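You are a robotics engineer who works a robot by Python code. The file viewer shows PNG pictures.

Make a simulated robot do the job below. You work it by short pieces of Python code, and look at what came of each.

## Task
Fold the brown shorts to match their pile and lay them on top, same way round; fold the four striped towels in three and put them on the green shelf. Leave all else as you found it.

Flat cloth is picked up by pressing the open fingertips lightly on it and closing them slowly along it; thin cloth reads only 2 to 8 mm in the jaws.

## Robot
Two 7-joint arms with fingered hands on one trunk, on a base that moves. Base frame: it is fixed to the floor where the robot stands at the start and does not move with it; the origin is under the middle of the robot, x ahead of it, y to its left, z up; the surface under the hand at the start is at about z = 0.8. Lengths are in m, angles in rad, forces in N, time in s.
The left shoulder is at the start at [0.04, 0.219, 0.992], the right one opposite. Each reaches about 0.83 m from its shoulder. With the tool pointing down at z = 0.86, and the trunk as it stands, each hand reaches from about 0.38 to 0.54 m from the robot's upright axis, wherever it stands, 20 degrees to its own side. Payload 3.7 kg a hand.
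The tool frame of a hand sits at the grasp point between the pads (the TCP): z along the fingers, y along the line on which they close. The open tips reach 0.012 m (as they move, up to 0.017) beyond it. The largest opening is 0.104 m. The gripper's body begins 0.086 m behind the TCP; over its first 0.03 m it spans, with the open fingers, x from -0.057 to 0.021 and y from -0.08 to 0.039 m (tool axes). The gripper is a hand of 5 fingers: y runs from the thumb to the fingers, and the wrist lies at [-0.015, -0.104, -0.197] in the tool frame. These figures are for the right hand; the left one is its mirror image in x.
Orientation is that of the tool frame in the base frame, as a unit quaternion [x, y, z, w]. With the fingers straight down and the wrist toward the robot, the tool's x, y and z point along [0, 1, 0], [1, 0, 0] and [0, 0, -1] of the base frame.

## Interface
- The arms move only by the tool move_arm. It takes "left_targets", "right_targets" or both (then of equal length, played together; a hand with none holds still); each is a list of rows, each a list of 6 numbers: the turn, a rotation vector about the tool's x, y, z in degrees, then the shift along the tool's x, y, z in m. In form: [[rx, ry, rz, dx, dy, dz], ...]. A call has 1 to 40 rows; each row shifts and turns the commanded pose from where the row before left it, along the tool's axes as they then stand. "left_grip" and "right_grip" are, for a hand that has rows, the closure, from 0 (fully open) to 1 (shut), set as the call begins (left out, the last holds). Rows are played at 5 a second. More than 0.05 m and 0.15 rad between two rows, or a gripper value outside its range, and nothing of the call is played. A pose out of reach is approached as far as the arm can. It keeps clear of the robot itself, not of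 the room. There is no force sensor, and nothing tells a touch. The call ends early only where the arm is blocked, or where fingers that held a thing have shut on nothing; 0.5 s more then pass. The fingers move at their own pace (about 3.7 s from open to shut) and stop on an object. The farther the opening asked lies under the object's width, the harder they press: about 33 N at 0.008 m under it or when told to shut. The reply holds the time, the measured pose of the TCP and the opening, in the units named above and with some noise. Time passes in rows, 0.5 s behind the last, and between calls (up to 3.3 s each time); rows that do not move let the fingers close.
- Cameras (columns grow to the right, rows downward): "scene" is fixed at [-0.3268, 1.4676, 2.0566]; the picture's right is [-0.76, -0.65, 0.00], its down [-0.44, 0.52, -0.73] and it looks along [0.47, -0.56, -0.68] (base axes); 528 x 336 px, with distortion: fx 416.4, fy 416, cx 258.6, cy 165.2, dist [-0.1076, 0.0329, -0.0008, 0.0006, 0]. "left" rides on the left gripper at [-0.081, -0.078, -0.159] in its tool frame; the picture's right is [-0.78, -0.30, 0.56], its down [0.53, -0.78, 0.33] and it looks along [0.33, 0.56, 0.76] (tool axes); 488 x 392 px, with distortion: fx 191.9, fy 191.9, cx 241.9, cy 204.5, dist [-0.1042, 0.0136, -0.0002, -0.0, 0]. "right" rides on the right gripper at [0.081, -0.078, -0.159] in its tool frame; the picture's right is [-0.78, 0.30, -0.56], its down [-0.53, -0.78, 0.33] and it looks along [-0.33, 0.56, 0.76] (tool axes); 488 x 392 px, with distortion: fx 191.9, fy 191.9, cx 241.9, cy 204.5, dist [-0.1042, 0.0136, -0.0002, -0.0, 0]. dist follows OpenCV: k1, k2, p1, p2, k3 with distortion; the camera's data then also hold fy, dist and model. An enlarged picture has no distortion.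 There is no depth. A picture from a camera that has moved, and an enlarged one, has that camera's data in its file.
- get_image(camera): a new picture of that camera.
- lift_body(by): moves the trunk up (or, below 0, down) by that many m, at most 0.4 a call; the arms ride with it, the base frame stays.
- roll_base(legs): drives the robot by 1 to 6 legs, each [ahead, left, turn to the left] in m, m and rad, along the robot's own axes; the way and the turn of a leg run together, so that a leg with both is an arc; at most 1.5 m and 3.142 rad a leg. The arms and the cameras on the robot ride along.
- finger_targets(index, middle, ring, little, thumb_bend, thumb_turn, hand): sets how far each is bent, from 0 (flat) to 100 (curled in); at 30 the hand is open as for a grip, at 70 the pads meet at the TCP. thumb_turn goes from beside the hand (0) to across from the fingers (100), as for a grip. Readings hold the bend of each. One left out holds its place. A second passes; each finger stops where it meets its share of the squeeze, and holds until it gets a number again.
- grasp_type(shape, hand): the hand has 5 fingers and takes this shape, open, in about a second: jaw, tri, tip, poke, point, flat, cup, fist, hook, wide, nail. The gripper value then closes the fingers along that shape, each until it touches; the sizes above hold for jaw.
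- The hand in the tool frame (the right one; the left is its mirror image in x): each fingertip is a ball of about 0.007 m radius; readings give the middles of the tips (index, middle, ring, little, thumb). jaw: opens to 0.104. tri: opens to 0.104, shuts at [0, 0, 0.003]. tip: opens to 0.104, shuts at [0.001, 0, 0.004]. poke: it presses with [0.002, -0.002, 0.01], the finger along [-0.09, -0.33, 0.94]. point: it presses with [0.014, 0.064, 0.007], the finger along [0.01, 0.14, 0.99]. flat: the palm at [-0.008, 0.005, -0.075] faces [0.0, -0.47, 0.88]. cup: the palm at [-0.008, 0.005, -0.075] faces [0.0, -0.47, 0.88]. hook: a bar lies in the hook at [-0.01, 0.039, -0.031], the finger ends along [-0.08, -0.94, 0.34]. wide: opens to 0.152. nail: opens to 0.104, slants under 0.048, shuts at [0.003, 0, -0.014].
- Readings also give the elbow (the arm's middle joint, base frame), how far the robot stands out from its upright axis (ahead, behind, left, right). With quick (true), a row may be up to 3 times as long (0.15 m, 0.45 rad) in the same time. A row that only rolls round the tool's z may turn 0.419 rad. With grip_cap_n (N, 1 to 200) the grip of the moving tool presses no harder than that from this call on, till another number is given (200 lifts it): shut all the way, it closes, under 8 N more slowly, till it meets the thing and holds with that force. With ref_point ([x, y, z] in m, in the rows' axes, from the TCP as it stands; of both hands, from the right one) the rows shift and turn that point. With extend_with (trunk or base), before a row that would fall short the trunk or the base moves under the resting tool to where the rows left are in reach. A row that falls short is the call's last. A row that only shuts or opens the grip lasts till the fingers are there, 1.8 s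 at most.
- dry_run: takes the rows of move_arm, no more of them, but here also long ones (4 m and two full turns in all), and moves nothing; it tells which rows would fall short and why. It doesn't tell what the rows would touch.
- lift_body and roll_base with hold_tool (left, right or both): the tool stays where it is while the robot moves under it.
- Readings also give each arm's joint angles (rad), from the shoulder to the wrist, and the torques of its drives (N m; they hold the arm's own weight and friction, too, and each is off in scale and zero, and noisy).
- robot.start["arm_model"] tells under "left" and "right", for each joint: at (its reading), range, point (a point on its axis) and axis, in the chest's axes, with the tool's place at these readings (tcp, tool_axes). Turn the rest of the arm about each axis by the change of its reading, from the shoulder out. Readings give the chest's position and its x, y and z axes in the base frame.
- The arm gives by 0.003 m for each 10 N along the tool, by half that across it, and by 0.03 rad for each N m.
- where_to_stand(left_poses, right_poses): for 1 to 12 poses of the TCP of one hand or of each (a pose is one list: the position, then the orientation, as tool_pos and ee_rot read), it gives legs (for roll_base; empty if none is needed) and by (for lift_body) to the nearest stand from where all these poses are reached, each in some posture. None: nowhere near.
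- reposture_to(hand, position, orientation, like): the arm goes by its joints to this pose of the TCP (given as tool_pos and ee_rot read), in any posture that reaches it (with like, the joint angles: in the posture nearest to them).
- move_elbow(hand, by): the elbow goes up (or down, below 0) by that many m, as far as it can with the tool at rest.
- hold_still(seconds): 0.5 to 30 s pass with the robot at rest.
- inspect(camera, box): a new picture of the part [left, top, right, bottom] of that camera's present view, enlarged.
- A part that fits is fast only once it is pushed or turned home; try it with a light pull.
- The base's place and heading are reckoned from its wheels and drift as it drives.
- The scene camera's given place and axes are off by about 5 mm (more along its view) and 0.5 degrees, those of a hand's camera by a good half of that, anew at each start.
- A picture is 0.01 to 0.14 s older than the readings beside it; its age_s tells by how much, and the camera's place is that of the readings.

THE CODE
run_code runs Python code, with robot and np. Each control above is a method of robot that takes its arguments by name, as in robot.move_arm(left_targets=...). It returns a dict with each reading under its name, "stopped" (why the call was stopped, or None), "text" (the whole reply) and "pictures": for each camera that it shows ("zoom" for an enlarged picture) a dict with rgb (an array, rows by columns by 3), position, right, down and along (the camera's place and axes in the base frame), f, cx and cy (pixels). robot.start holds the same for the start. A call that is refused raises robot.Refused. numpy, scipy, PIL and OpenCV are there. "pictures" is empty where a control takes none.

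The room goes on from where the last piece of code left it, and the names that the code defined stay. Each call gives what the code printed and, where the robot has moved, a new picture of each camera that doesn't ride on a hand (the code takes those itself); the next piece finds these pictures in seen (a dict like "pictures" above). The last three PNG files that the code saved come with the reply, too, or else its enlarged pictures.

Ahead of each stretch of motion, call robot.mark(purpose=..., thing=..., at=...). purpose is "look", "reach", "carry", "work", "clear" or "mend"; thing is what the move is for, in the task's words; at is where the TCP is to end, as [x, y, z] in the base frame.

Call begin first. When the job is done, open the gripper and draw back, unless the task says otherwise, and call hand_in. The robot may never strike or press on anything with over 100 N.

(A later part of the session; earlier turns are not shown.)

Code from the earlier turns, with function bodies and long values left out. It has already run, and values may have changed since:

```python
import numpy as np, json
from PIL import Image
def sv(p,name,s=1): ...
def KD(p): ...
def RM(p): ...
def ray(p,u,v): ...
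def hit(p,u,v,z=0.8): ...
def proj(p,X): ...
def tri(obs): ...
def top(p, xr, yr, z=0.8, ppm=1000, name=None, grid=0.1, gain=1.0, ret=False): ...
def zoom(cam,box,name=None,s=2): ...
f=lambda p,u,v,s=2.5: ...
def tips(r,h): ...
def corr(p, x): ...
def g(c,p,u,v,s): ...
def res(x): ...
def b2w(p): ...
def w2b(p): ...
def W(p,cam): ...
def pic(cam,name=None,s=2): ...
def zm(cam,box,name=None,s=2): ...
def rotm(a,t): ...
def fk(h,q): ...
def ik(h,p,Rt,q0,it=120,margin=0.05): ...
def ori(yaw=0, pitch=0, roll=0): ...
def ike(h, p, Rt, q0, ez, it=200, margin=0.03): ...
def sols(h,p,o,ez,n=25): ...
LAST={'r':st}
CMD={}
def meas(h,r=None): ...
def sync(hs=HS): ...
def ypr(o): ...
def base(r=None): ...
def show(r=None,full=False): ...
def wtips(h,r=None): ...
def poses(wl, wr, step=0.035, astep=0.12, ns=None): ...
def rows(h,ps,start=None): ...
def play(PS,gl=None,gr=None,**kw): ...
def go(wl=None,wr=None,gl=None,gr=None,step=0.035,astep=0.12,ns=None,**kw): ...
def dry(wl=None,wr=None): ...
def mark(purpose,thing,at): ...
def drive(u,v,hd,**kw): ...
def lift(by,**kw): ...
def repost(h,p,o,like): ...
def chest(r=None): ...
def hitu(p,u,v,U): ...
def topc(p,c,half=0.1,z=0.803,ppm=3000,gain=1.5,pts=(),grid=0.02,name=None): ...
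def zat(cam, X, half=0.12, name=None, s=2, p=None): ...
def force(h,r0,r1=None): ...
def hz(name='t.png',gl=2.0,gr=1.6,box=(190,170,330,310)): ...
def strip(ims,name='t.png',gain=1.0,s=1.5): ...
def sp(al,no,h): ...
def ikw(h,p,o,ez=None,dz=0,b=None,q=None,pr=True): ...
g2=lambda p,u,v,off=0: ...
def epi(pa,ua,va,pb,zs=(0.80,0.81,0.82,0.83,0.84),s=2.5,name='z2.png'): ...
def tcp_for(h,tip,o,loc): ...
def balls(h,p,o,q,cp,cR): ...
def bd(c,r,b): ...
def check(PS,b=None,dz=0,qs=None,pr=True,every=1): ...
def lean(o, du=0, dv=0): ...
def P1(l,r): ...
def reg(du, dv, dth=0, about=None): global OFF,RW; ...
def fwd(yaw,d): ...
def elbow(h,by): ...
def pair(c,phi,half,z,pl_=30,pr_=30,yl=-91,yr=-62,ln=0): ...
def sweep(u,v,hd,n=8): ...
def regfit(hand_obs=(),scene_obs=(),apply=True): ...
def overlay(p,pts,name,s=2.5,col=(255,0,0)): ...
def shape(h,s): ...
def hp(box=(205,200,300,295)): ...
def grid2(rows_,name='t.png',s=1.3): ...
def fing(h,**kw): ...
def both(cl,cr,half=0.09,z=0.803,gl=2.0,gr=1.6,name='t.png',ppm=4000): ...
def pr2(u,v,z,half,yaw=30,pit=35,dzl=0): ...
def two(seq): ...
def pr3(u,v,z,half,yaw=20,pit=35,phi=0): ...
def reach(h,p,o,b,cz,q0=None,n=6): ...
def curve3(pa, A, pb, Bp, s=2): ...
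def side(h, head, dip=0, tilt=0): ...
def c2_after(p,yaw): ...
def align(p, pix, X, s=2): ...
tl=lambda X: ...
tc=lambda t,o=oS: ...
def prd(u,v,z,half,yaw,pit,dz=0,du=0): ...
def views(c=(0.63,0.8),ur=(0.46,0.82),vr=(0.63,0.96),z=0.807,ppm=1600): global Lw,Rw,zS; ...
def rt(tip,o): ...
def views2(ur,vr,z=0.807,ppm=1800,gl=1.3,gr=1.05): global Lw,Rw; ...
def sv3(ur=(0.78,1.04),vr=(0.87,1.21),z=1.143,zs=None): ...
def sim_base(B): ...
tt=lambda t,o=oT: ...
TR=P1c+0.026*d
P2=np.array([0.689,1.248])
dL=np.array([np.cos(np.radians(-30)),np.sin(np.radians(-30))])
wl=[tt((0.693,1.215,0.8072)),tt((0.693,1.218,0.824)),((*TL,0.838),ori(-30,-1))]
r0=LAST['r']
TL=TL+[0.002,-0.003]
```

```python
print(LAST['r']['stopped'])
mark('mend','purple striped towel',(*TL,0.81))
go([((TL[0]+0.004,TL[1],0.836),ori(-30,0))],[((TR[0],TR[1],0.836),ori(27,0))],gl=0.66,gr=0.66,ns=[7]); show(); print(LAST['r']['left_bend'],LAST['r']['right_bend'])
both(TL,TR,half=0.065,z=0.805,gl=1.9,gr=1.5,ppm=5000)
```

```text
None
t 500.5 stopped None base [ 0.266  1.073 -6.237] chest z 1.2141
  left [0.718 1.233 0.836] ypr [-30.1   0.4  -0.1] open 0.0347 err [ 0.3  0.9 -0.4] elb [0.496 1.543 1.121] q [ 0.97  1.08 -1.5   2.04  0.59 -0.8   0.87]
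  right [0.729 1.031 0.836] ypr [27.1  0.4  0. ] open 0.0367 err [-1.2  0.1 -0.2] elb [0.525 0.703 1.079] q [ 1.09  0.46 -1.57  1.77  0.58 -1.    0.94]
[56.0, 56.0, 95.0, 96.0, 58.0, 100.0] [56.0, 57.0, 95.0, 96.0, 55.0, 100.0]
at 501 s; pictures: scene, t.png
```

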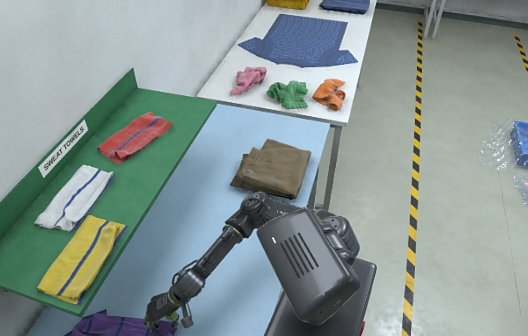

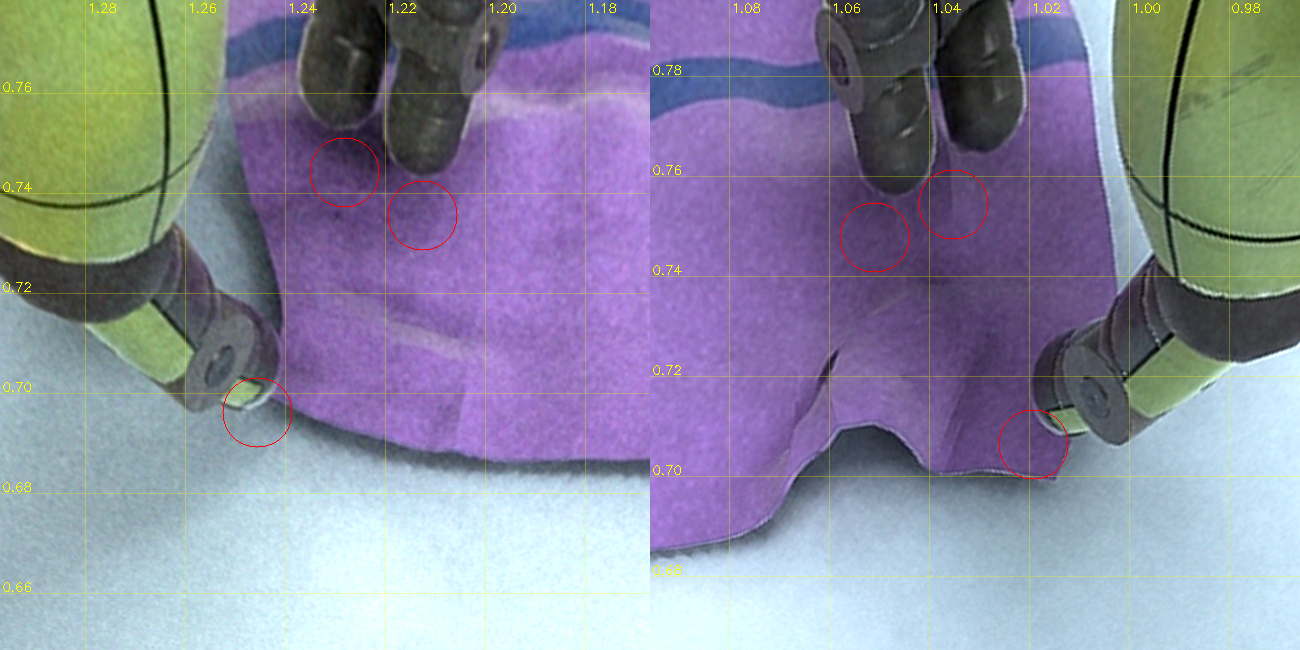

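```python
r0=LAST['r']; TL=np.array([0.728,1.2245]); TR=np.array([0.729,1.033])
go([((*TL,0.822),ori(-28,0)),((*TL,0.809),None)],[((*TR,0.822),ori(26,0)),((*TR,0.809),None)],ns=[2,3]); show()
print(force('left',r0).round(1),force('right',r0).round(1)); print(wtips('left')[[0,1,4]].round(4),wtips('right')[[0,1,4]].round(4))
hz(gl=1.9,gr=1.5)
```

```text
t 502.0 stopped None base [ 0.266  1.073 -6.237] chest z 1.2139
  left [0.728 1.224 0.814] ypr [-28.1  -0.    0.2] open 0.0356 err [ 0.2 -0.5  5.1] elb [0.507 1.528 1.105] q [ 0.94  1.   -1.5   1.96  0.55 -0.81  0.91]
  right [0.729 1.034 0.813] ypr [26.2  0.5  0. ] open 0.0356 err [-0.4  0.7  4.2] elb [0.524 0.71  1.069] q [ 1.06  0.44 -1.6   1.72  0.54 -0.96  0.97]
[-2.3  1.7 10.3] [-1.6 -1.4  8.8]
[[0.747 1.204 0.81 ]
 [0.754 1.22  0.81 ]
 [0.705 1.237 0.811]] [[0.748 1.053 0.809]
 [0.754 1.037 0.809]
 [0.705 1.022 0.81 ]]
at 502 s; pictures: scene, t.png
```

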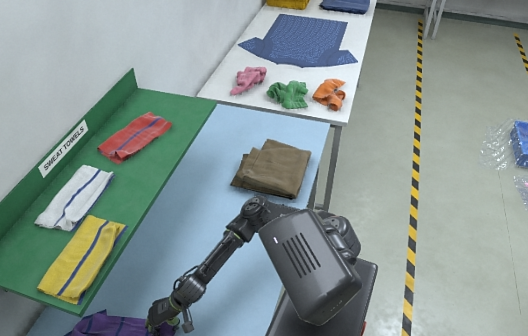

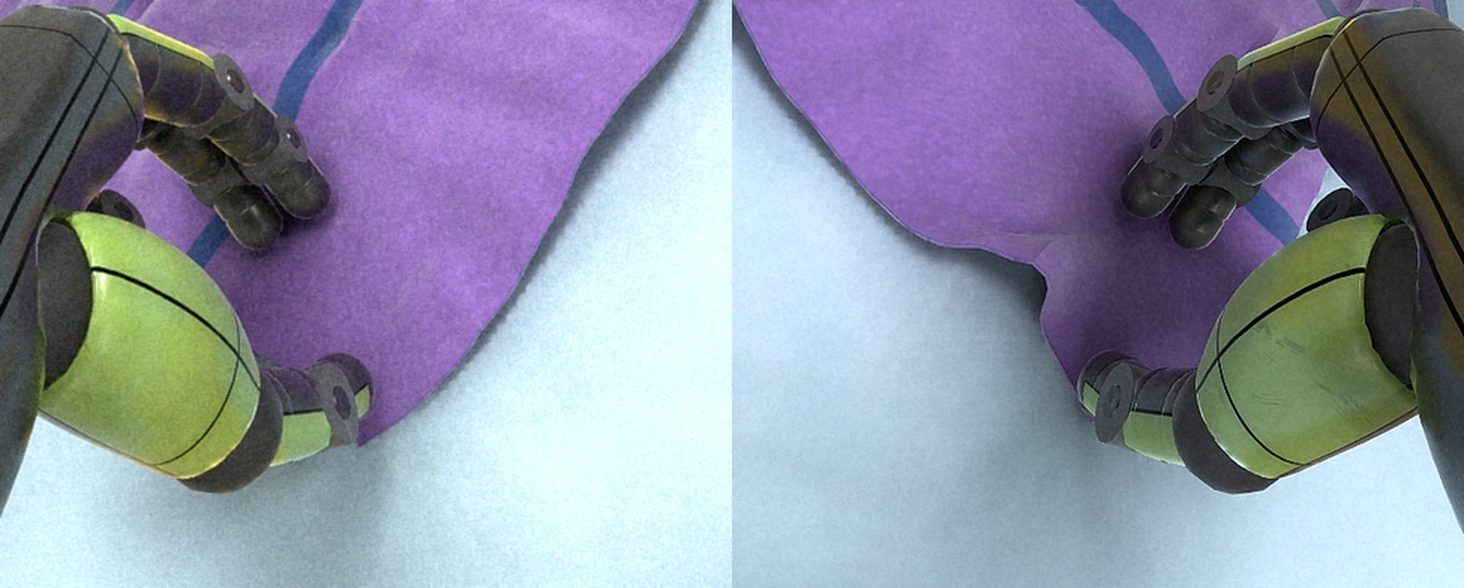

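```python
go([(None,None)],[(None,None)],gl=0.85,gr=0.85,ns=[3]); show()
print(force('left',r0).round(1),force('right',r0).round(1)); print(wtips('left')[[0,1,4]].round(4),wtips('right')[[0,1,4]].round(4))
hz(gl=1.9,gr=1.5,box=(205,200,300,295))
```

```text
t 503.7 stopped None base [ 0.266  1.073 -6.237] chest z 1.2138
  left [0.729 1.223 0.813] ypr [-28.    0.5   0. ] open 0.0095 err [ 1.4 -1.1  3.5] elb [0.506 1.529 1.104] q [ 0.93  1.   -1.49  1.96  0.53 -0.8   0.92]
  right [0.729 1.034 0.813] ypr [26.2  0.5  0.2] open 0.0084 err [0.4 1.5 3.6] elb [0.523 0.709 1.068] q [ 1.05  0.44 -1.6   1.72  0.53 -0.96  0.97]
[ 1.8 -1.1  5.1] [1.7 2.1 4.5]
[[0.732 1.212 0.809]
 [0.741 1.228 0.811]
 [0.723 1.226 0.81 ]] [[0.733 1.045 0.81 ]
 [0.743 1.031 0.809]
 [0.722 1.032 0.81 ]]
at 504 s; pictures: scene, t.png
```

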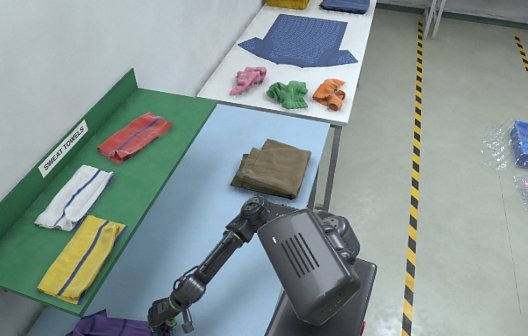

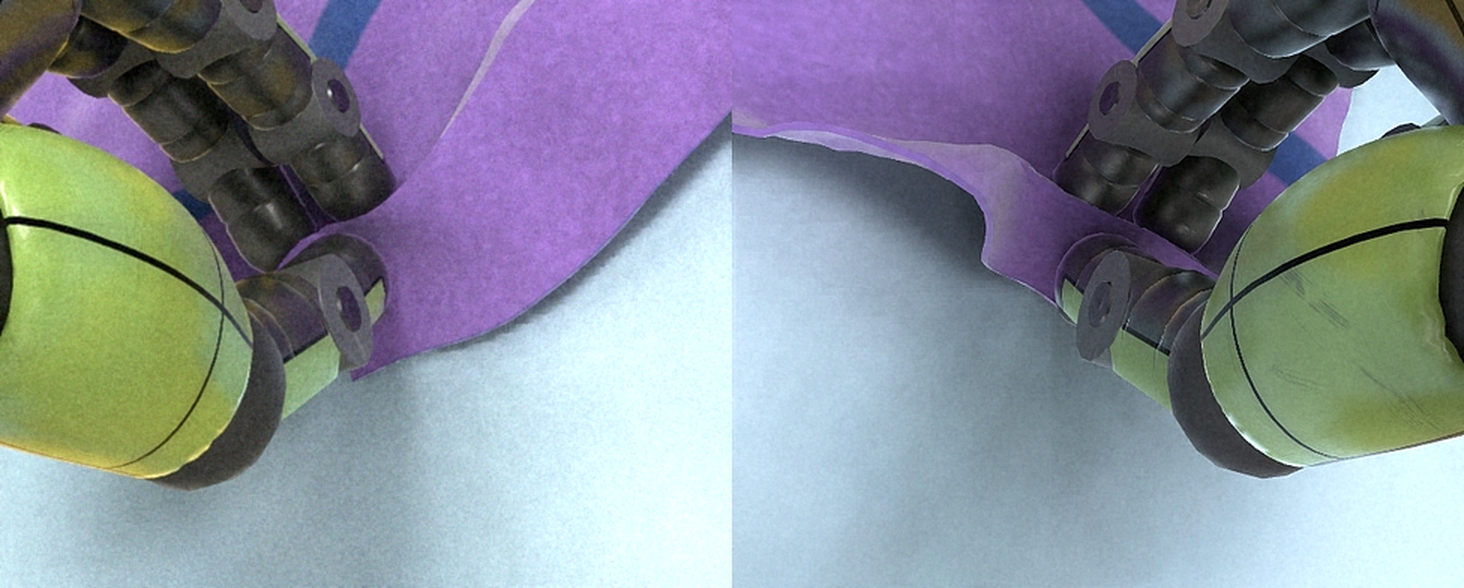

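```python
go([(None,None)],[(None,None)],gl=0.99,gr=0.99,ns=[4]); print(LAST['r']['left_bend'],LAST['r']['right_bend'])
mark('carry','purple striped towel',(0.74,1.23,1.27))
go([((TL[0]+0.004,TL[1],0.845),ori(-28,4))],[((TR[0]+0.003,TR[1]-0.001,0.845),ori(26,4))],ns=[4]); show()
hz(gl=1.9,gr=1.5)
```

```text
[71.0, 72.0, 100.0, 100.0, 69.0, 100.0] [70.0, 70.0, 100.0, 100.0, 69.0, 100.0]
t 506.9 stopped None base [ 0.266  1.073 -6.237] chest z 1.2137
  left [0.732 1.226 0.845] ypr [-28.1   4.1   0. ] open 0.0 err [ 0.1  1.  -0.1] elb [0.496 1.541 1.115] q [ 0.94  1.06 -1.45  2.05  0.51 -0.8   0.94]
  right [0.731 1.031 0.846] ypr [26.   4.1 -0.1] open 0.002 err [-0.9 -0.8  0.6] elb [0.52  0.696 1.076] q [ 1.07  0.49 -1.56  1.82  0.49 -1.    1.  ]
at 507 s; pictures: scene, t.png
```

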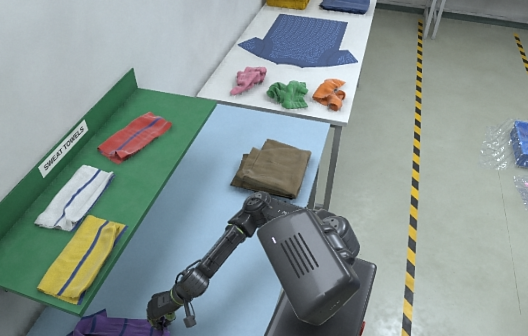

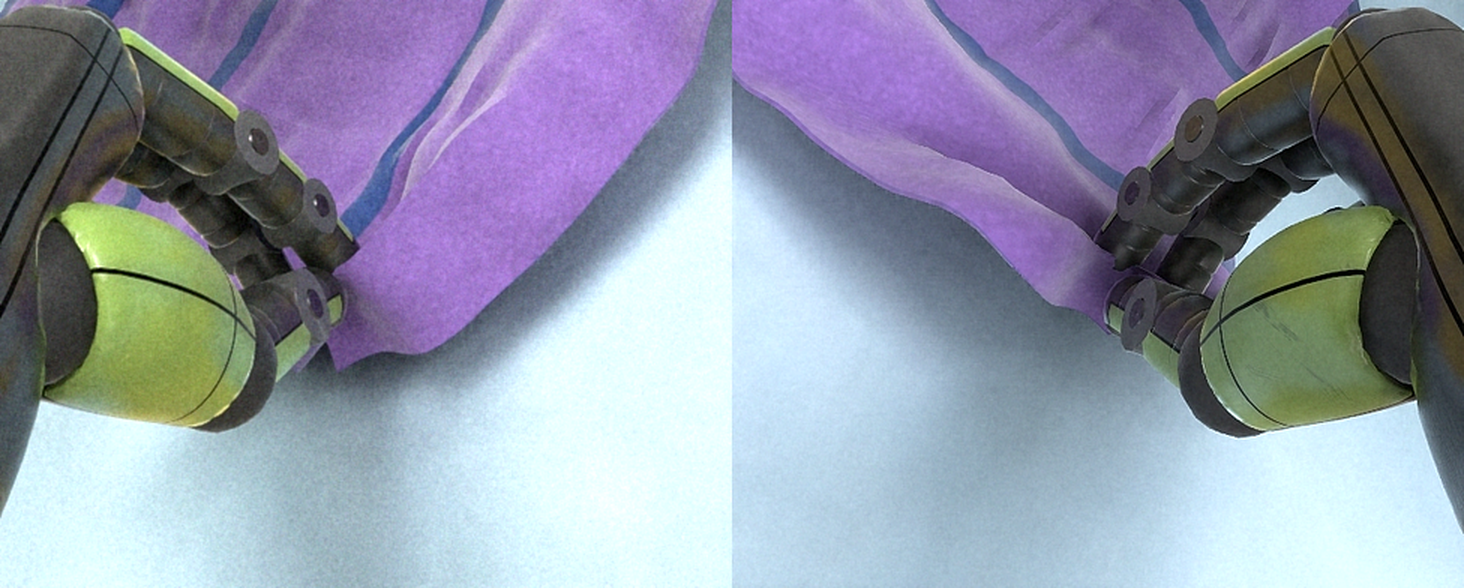

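```python
import inspect as _i
print(CMD, base())
```

```text
{'left': (array([0.732, 1.224, 0.845]), Rotation.from_matrix(array([[ 0.469,  0.881,  0.062],
                            [ 0.883, -0.468, -0.033],
                            [ 0.   ,  0.07 , -0.998]]))), 'right': (array([0.732, 1.032, 0.845]), Rotation.from_matrix(array([[-0.438,  0.897,  0.063],
                            [ 0.899,  0.437,  0.031],
                            [ 0.   ,  0.07 , -0.998]])))} [ 0.266  1.073 -6.237]
at 507 s; pictures: none, as the robot has not moved
```

```python
S=pic('scene'); Lw=pic('left'); Rw=pic('right')
Image.fromarray(S['rgb']).resize((1056,672),Image.LANCZOS).save('s.png')
strip([np.clip(Lw['rgb']*1.5,0,255).astype(np.uint8),np.clip(Rw['rgb']*1.3,0,255).astype(np.uint8)],'a.png',1.5)
```

```text
at 507 s; pictures: s.png, a.png
```

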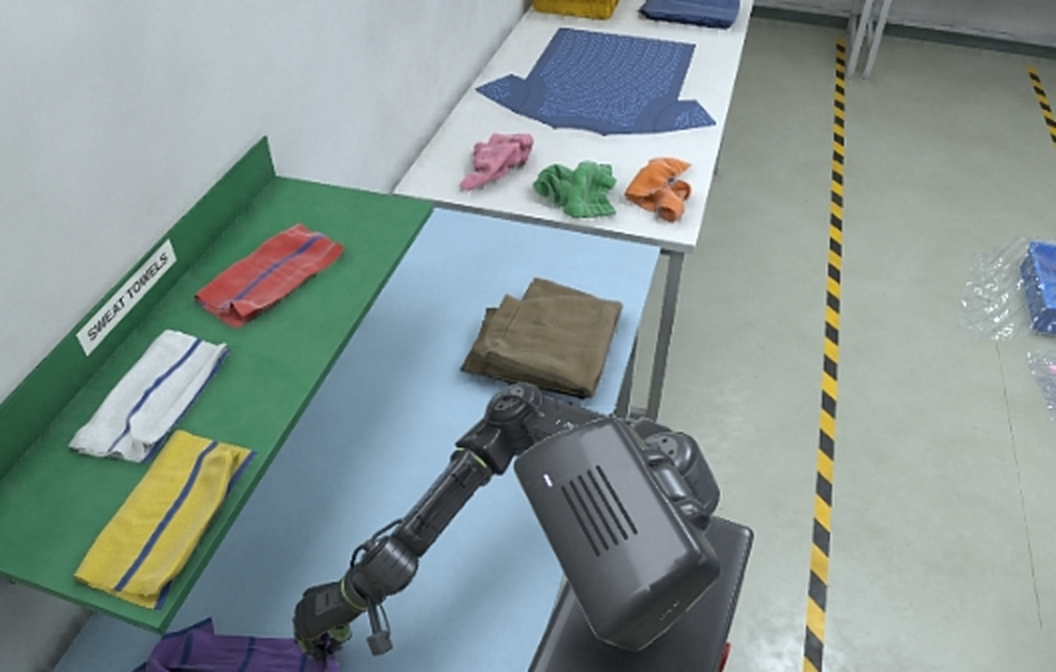

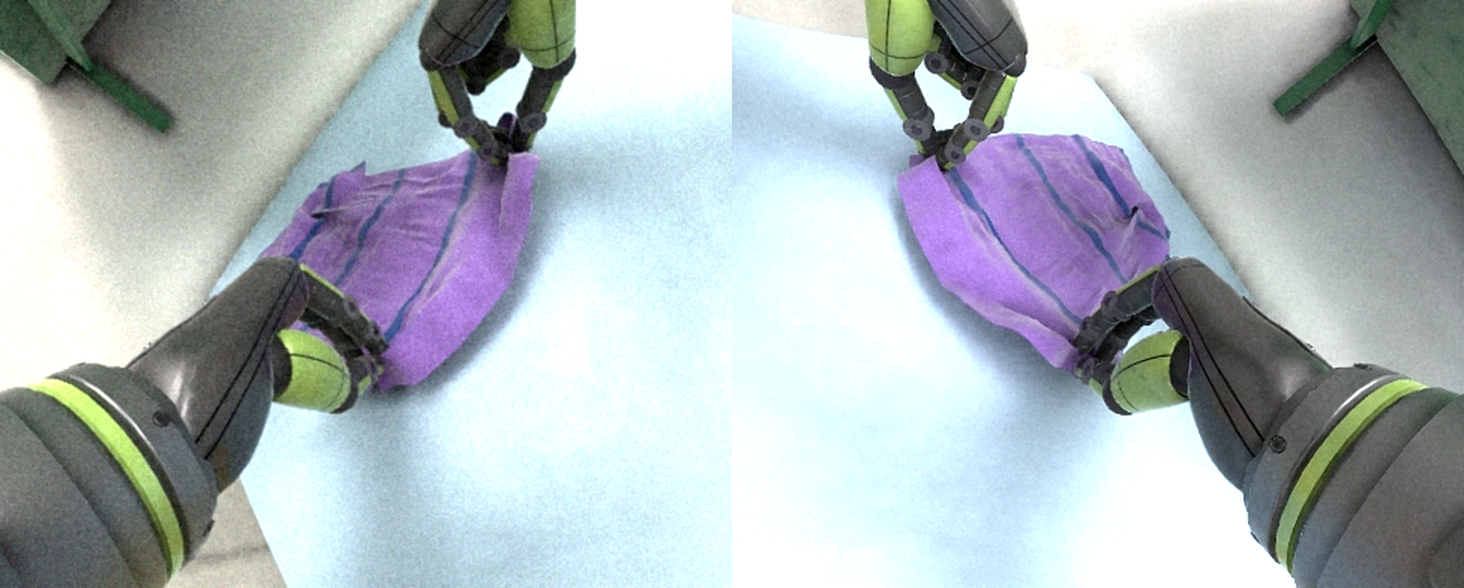

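```python
ph=-4
seq=[pr3(0.715,1.112,0.93,0.099,28,14,ph*0.5),pr3(0.705,1.085,1.08,0.100,30,28,ph),pr3(0.715,1.045,1.20,0.100,32,37,-6),pr3(0.733,1.022,1.26,0.101,32,40,-6.2)]
PS=poses(*two(seq),step=0.04)
print(len(PS['left']))
check(PS,pr=2)
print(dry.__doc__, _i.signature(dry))
print(dry(PS))
```

```text
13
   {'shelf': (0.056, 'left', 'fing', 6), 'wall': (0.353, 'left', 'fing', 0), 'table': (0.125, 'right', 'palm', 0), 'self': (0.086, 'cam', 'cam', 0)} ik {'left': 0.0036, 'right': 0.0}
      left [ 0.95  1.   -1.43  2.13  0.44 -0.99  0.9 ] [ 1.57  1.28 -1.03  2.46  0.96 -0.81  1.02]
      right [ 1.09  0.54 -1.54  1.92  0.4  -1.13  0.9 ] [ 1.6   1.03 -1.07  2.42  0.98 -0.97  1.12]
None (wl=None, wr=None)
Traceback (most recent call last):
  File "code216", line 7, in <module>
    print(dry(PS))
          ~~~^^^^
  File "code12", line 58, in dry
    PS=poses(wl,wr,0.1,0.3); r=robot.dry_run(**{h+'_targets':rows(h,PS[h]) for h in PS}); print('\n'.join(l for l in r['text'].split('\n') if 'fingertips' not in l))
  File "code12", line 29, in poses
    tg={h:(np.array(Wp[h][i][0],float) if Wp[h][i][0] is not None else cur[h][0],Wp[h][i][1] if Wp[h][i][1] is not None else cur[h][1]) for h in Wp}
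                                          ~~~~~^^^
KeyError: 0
at 507 s; pictures: none, as the robot has not moved
```

```python
dry(*two(seq))
print(LAST['r']['left_joint angles'],LAST['r']['right_joint angles'])
print([ (j['range']) for j in robot.start['arm_model']['left']['joints']] if 'joints' in robot.start['arm_model']['left'] else robot.start['arm_model']['left'].keys())
```

```text
every row is in reach
[0.939, 1.065, -1.454, 2.046, 0.513, -0.805, 0.937] [1.073, 0.487, -1.562, 1.819, 0.494, -1.004, 1.0]
dict_keys(['at', 'range', 'point', 'axis', 'slides', 'tcp', 'tool_axes'])
at 507 s; pictures: scene
```

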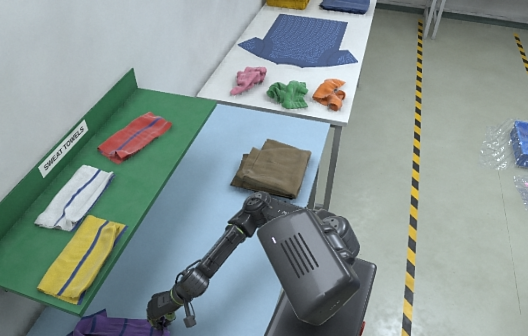

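```python
mark('carry','purple striped towel',(0.733,1.022,1.26))
r=go(*two(seq),step=0.04)
show(r)
Lw=pic('left'); Rw=pic('right')
strip([np.clip(Lw['rgb']*1.5,0,255).astype(np.uint8),np.clip(Rw['rgb']*1.3,0,255).astype(np.uint8)],'a.png',1.5)
sweep(0.0,0.78,0)
```

```text
t 510.5 stopped None base [ 0.266  1.073 -6.237] chest z 1.2145
  left [0.743 1.122 1.26 ] ypr [-38.2  40.2   0.1] open 0.0 err [-1.2 -0.9  0.3] elb [0.541 1.526 1.228] q [ 1.59  1.   -1.06  2.29  0.95 -0.99  0.92]
  right [0.721 0.921 1.26 ] ypr [25.7 40.3 -0. ] open 0.0 err [-1.5 -1.  -0.3] elb [0.425 0.572 1.229] q [ 1.6   1.04 -1.07  2.29  0.97 -0.96  0.9 ]
   {'shelf': (0.12, 'left', 'tips', 0.0), 'wall': (0.359, 'left', 'fing', 0.0), 'table': (0.366, 'left', 'ua2', 0.0), 'chest': (np.float64(0.044), 0.0)}
at 511 s; pictures: scene, a.png
```

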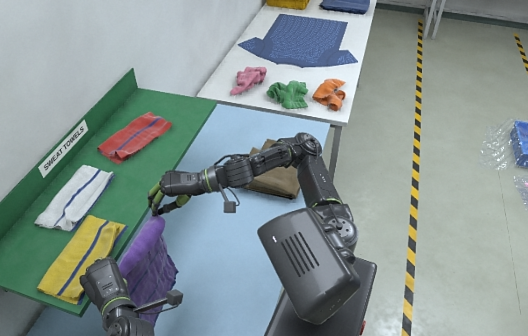

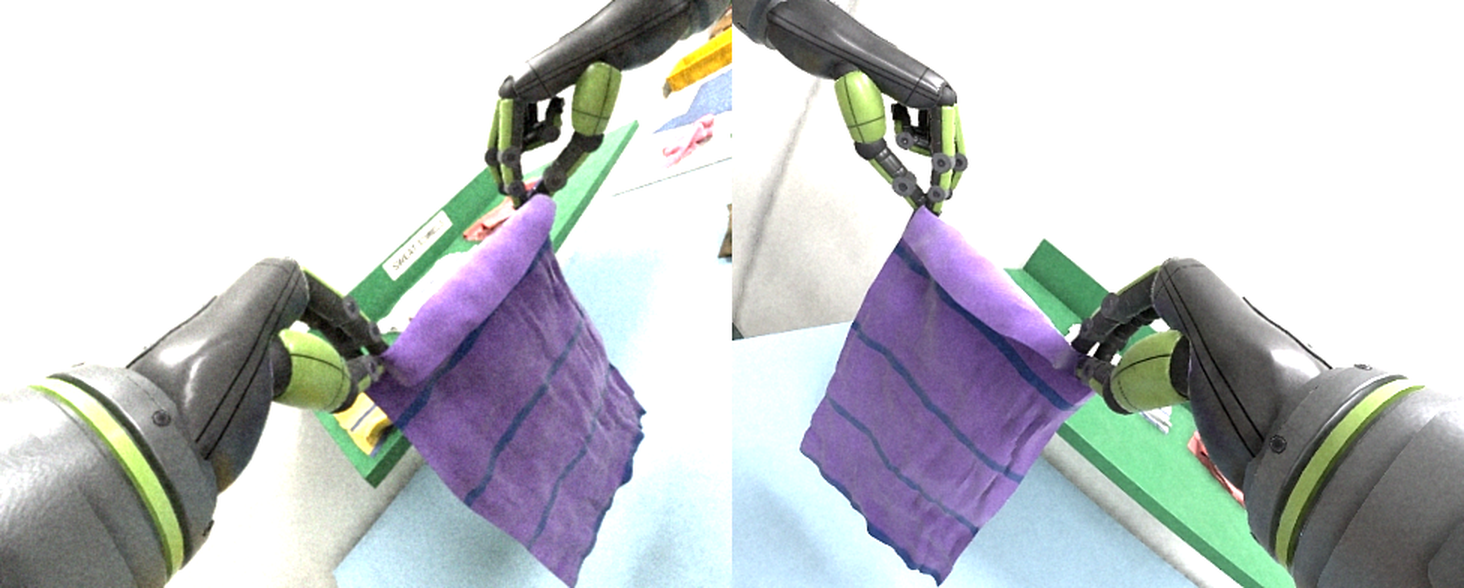

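```python
mark('carry','purple striped towel',(0.47,0.78,1.26))
r=drive(0.0,0.78,0); show(r)
Lw=pic('left'); Rw=pic('right')
strip([np.clip(Lw['rgb']*1.5,0,255).astype(np.uint8),np.clip(Rw['rgb']*1.3,0,255).astype(np.uint8)],'a.png',1.5)
zS=zat('scene',(0.47,0.78,1.08),0.22,name='s.png',s=2)
```

```text
t 513.5 stopped None base [-0.005  0.782  0.294] chest z 1.2146
  left [0.464 0.878 1.26 ] ypr [-31.8  40.2   0.4] open 0.0 err [0. 0. 0.] elb [0.217 1.258 1.228] q [ 1.58  1.01 -1.06  2.29  0.95 -0.99  0.92]
  right [0.465 0.675 1.26 ] ypr [32.4 40.2 -0. ] open 0.0 err [0. 0. 0.] elb [0.213 0.296 1.229] q [ 1.6   1.04 -1.07  2.29  0.98 -0.96  0.9 ]
at 514 s; pictures: scene, a.png, s.png
```

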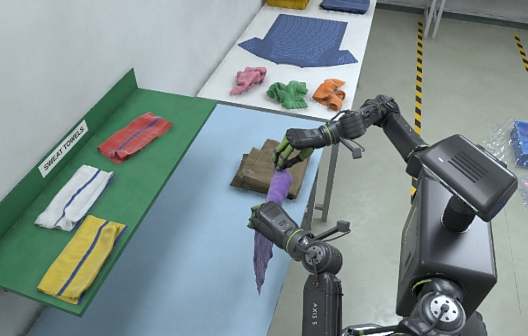

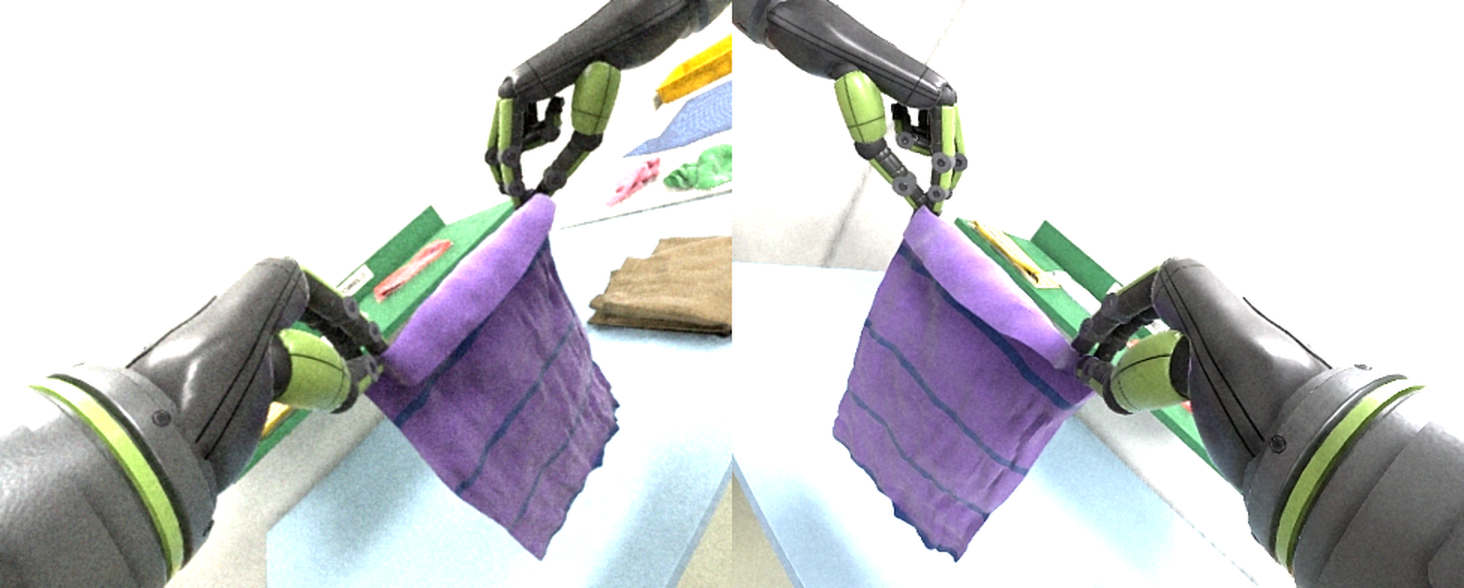

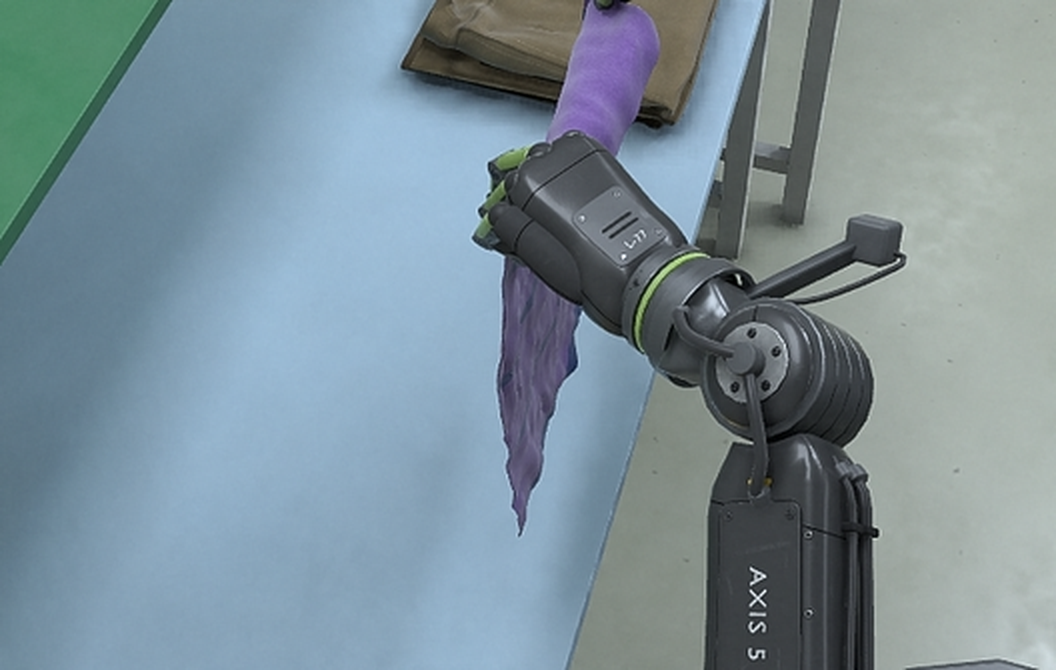

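```python
Lw=pic('left'); Rw=pic('right')
strip([np.clip(Lw['rgb']*1.6,0,255).astype(np.uint8),np.clip(Rw['rgb']*1.5,0,255).astype(np.uint8)],'a.png',1.5)
zl=zm('left',(225,110,445,392)); zr=zm('right',(43,110,263,392))
print(zl['rgb'].shape)
im=np.hstack([np.clip(zl['rgb']*1.7,0,255),np.clip(zr['rgb']*1.6,0,255)]).astype(np.uint8)
Image.fromarray(im).resize((im.shape[1]*2,im.shape[0]*2),Image.LANCZOS).save('t.png'); print(im.shape)
```

```text
(392, 488, 3)
(392, 976, 3)
at 517 s; pictures: a.png, t.png
```

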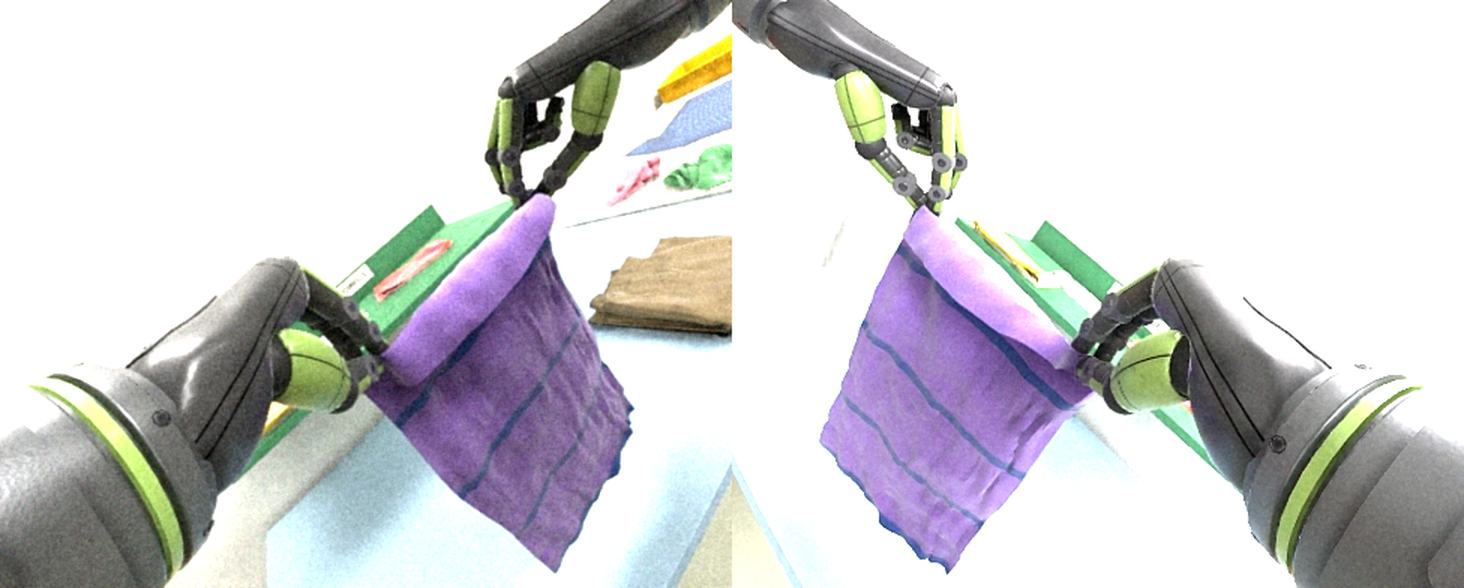

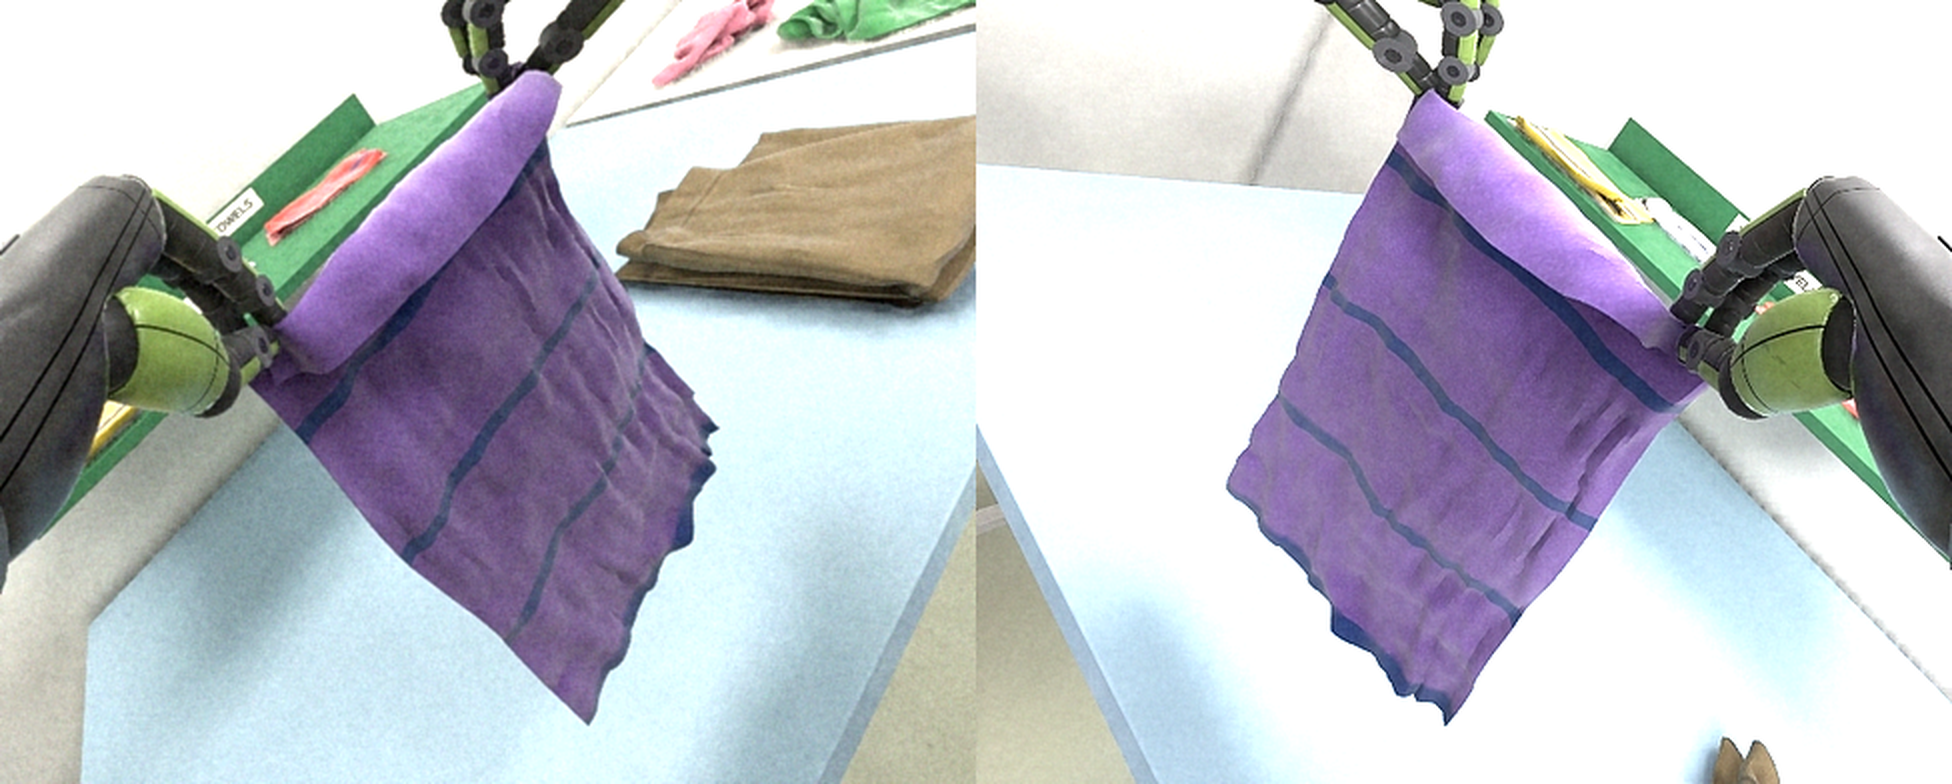

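```python
gz=lambda p,u,v,off=0:(p,(u-off+.5)/2-.5,(v+.5)/2-.5)
pts={'s3L':((303,437),(1394,155)),'s3R':((546,148),(1678,408)),'s2L':((408,558),(1328,280)),'s2R':((600,265),(1594,526)),'s1L':((506,640),(1282,398)),'s1R':((647,348),(1518,616)),'hemL':((589,723),(1228,486)),'hemR':((718,428),(1447,724)),'endL':((272,385),(1398,135)),'endR':((553,120),(1655,348))}
for k,(a,b) in pts.items():
    X,e=tri([gz(zl,*a),gz(zr,*b,976)]); print(k,np.round(X,3),np.round(e,4))
print(CMD['left'][0],CMD['right'][0])
```

```text
s3L [0.48  0.89  1.197] [0.001 0.001]
s3R [0.491 0.663 1.207] [0.002 0.002]
s2L [0.484 0.892 1.093] [0. 0.]
s2R [0.509 0.654 1.1  ] [0.002 0.002]
s1L [0.49  0.881 0.985] [0. 0.]
s1R [0.511 0.651 1.009] [0.001 0.001]
hemL [0.483 0.877 0.893] [0.002 0.002]
hemR [0.506 0.638 0.905] [0. 0.]
endL [0.474 0.884 1.222] [0.008 0.008]
endR [0.458 0.688 1.237] [0.004 0.004]
[0.464 0.878 1.26 ] [0.465 0.675 1.26 ]
at 517 s; pictures: none, as the robot has not moved
```

```python
V=0.777
seqA=[prd(0.467,V,1.20,0.1015,32,38,0.011),prd(0.50,V,1.165,0.1015,32,36,0.011),prd(0.62,V,1.04,0.1015,30,30,0.011),prd(0.74,V,0.917,0.1015,28,22,0.011)]
seqB=[prd(0.738,V,0.895,0.1015,28,20,0.009,0.002),prd(0.703,V,0.858,0.1015,28,13,0.005,0.007),prd(0.672,V,0.828,0.1015,28,5,0.0,0.011)]
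PS=poses(*two(seqA+seqB),step=0.03); check(PS,pr=2)
dry(*two(seqA+seqB))
```

```text
{'shelf': (0.111, 'left', 'palm', 16), 'wall': (0.35, 'right', 'fing', 17), 'table': (0.08, 'right', 'palm', 21), 'self': (0.092, 'cam', 'cam', 21)} ik {'left': 0.0003, 'right': 0.0002}
      left [ 1.26  0.27 -1.72  0.67  0.68 -0.96 -0.25] [ 1.54  1.05 -1.07  2.33  1.62 -0.31  0.95]
      right [ 1.25  0.27 -1.76  0.64  0.64 -0.94 -0.29] [ 1.55  1.06 -1.1   2.35  1.69 -0.27  0.98]
every row is in reach
at 518 s; pictures: scene
```

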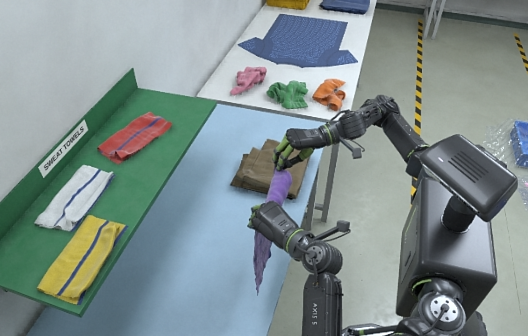

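```python
mark('work','purple striped towel',(0.74,V,0.917))
r=go(*two(seqA),step=0.03); show(r)
views(c=(0.63,0.777),ur=(0.44,0.84),vr=(0.61,0.94))
```

```text
t 522.2 stopped None base [-0.006  0.782  0.294] chest z 1.2145
  left [0.741 0.879 0.917] ypr [-27.8  22.2  -0.3] open 0.0 err [0.7 0.4 0.2] elb [0.329 1.083 1.132] q [ 1.3   0.33 -1.54  0.78  1.49 -0.31 -0.07]
  right [0.74  0.676 0.906] ypr [28.2 22.1 -0. ] open 0.0 err [0.3 0.9 0.1] elb [0.331 0.474 1.132] q [ 1.3   0.34 -1.6   0.78  1.56 -0.27 -0.11]
at 522 s; pictures: scene, t.png, a.png
```

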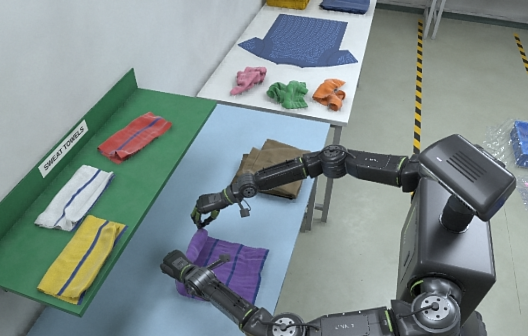

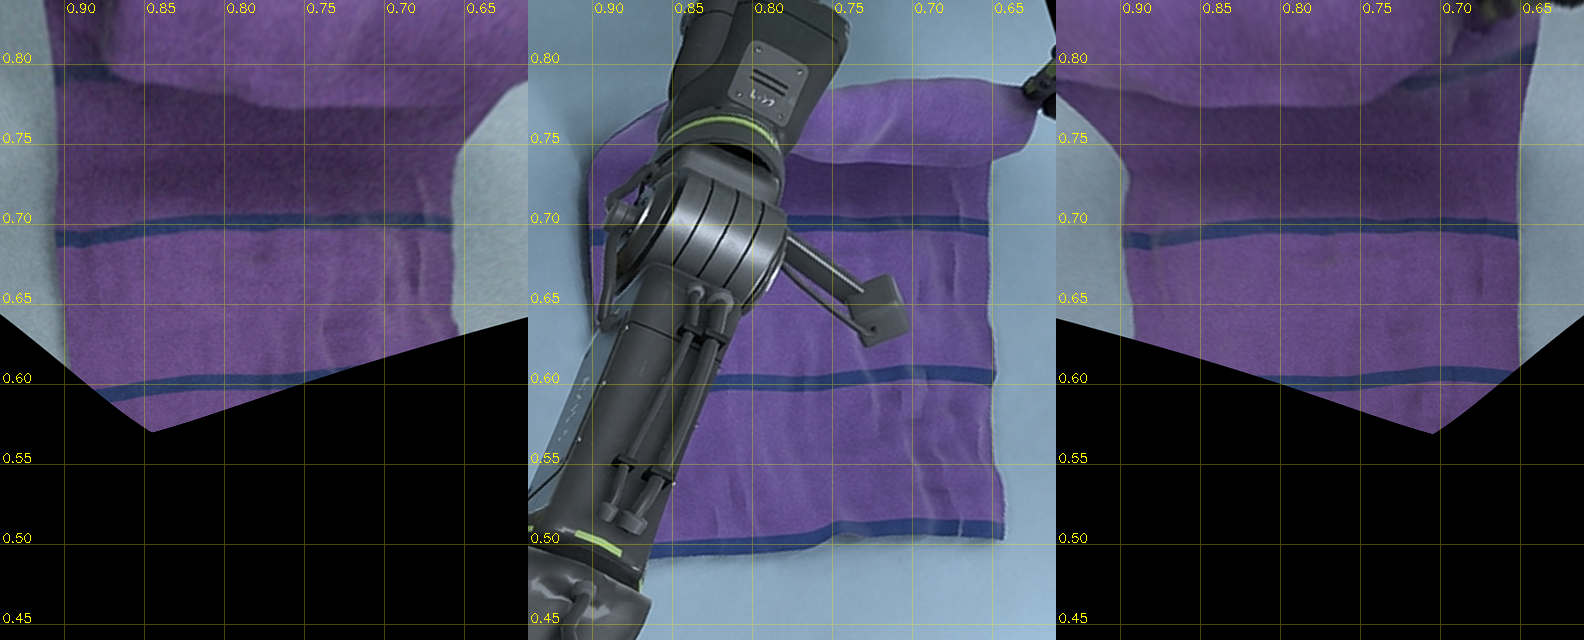

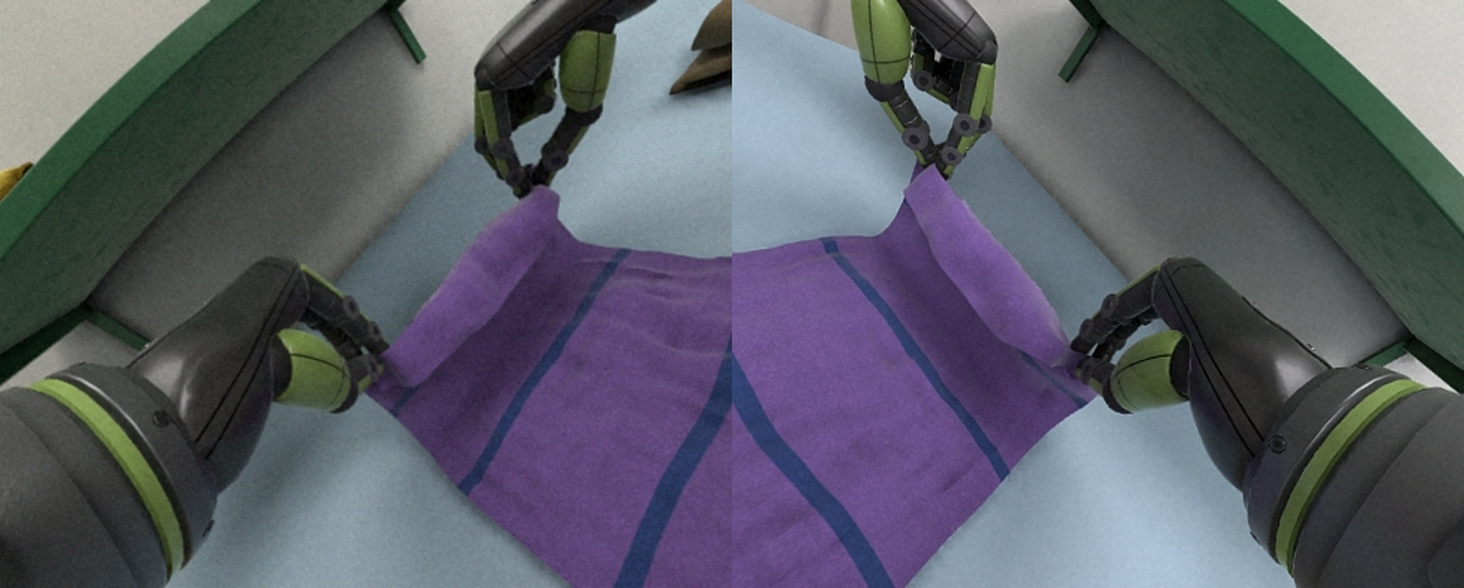

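```python
seqB=[prd(0.736,V,0.897,0.1015,28,17,0.009,0.003),prd(0.703,V,0.872,0.1015,28,9,0.005,0.008),prd(0.676,V,0.850,0.1015,28,2,0.002,0.011),prd(0.670,V,0.830,0.1015,28,0,0.0,0.012)]
PS=poses(*two(seqB),step=0.02); _,o,e=check(PS,pr=2)
if max(e.values())<0.002:
    mark('work','purple striped towel',(0.675,V,0.83))
    r=go(*two(seqB),step=0.02); show(r)
    views(c=(0.63,0.777),ur=(0.46,0.82),vr=(0.61,0.94))
```

```text
{'shelf': (0.117, 'left', 'palm', 0), 'wall': (0.349, 'right', 'fing', 1), 'table': (0.082, 'left', 'palm', 8), 'self': (0.079, 'cam', 'cam', 8)} ik {'left': 0.0002, 'right': 0.0002}
      left [ 1.28  0.27 -1.68  0.68  1.44 -0.59 -0.18] [ 1.31  0.3  -1.52  0.82  1.57 -0.35  0.1 ]
      right [ 1.28  0.23 -1.71  0.65  1.55 -0.59 -0.23] [ 1.32  0.3  -1.56  0.74  1.64 -0.32  0.01]
t 525.2 stopped None base [-0.006  0.782  0.294] chest z 1.2145
  left [0.671 0.879 0.831] ypr [-27.7   0.   -0.2] open 0.0 err [1.2 0.1 0.7] elb [0.332 1.063 1.126] q [ 1.29  0.26 -1.68  0.77  1.47 -0.6   0.07]
  right [0.682 0.677 0.831] ypr [27.9 -0.1 -0. ] open 0.0 err [0.3 1.2 0.6] elb [0.338 0.506 1.128] q [ 1.3   0.23 -1.72  0.68  1.58 -0.59 -0.02]
at 525 s; pictures: scene, t.png, a.png
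```

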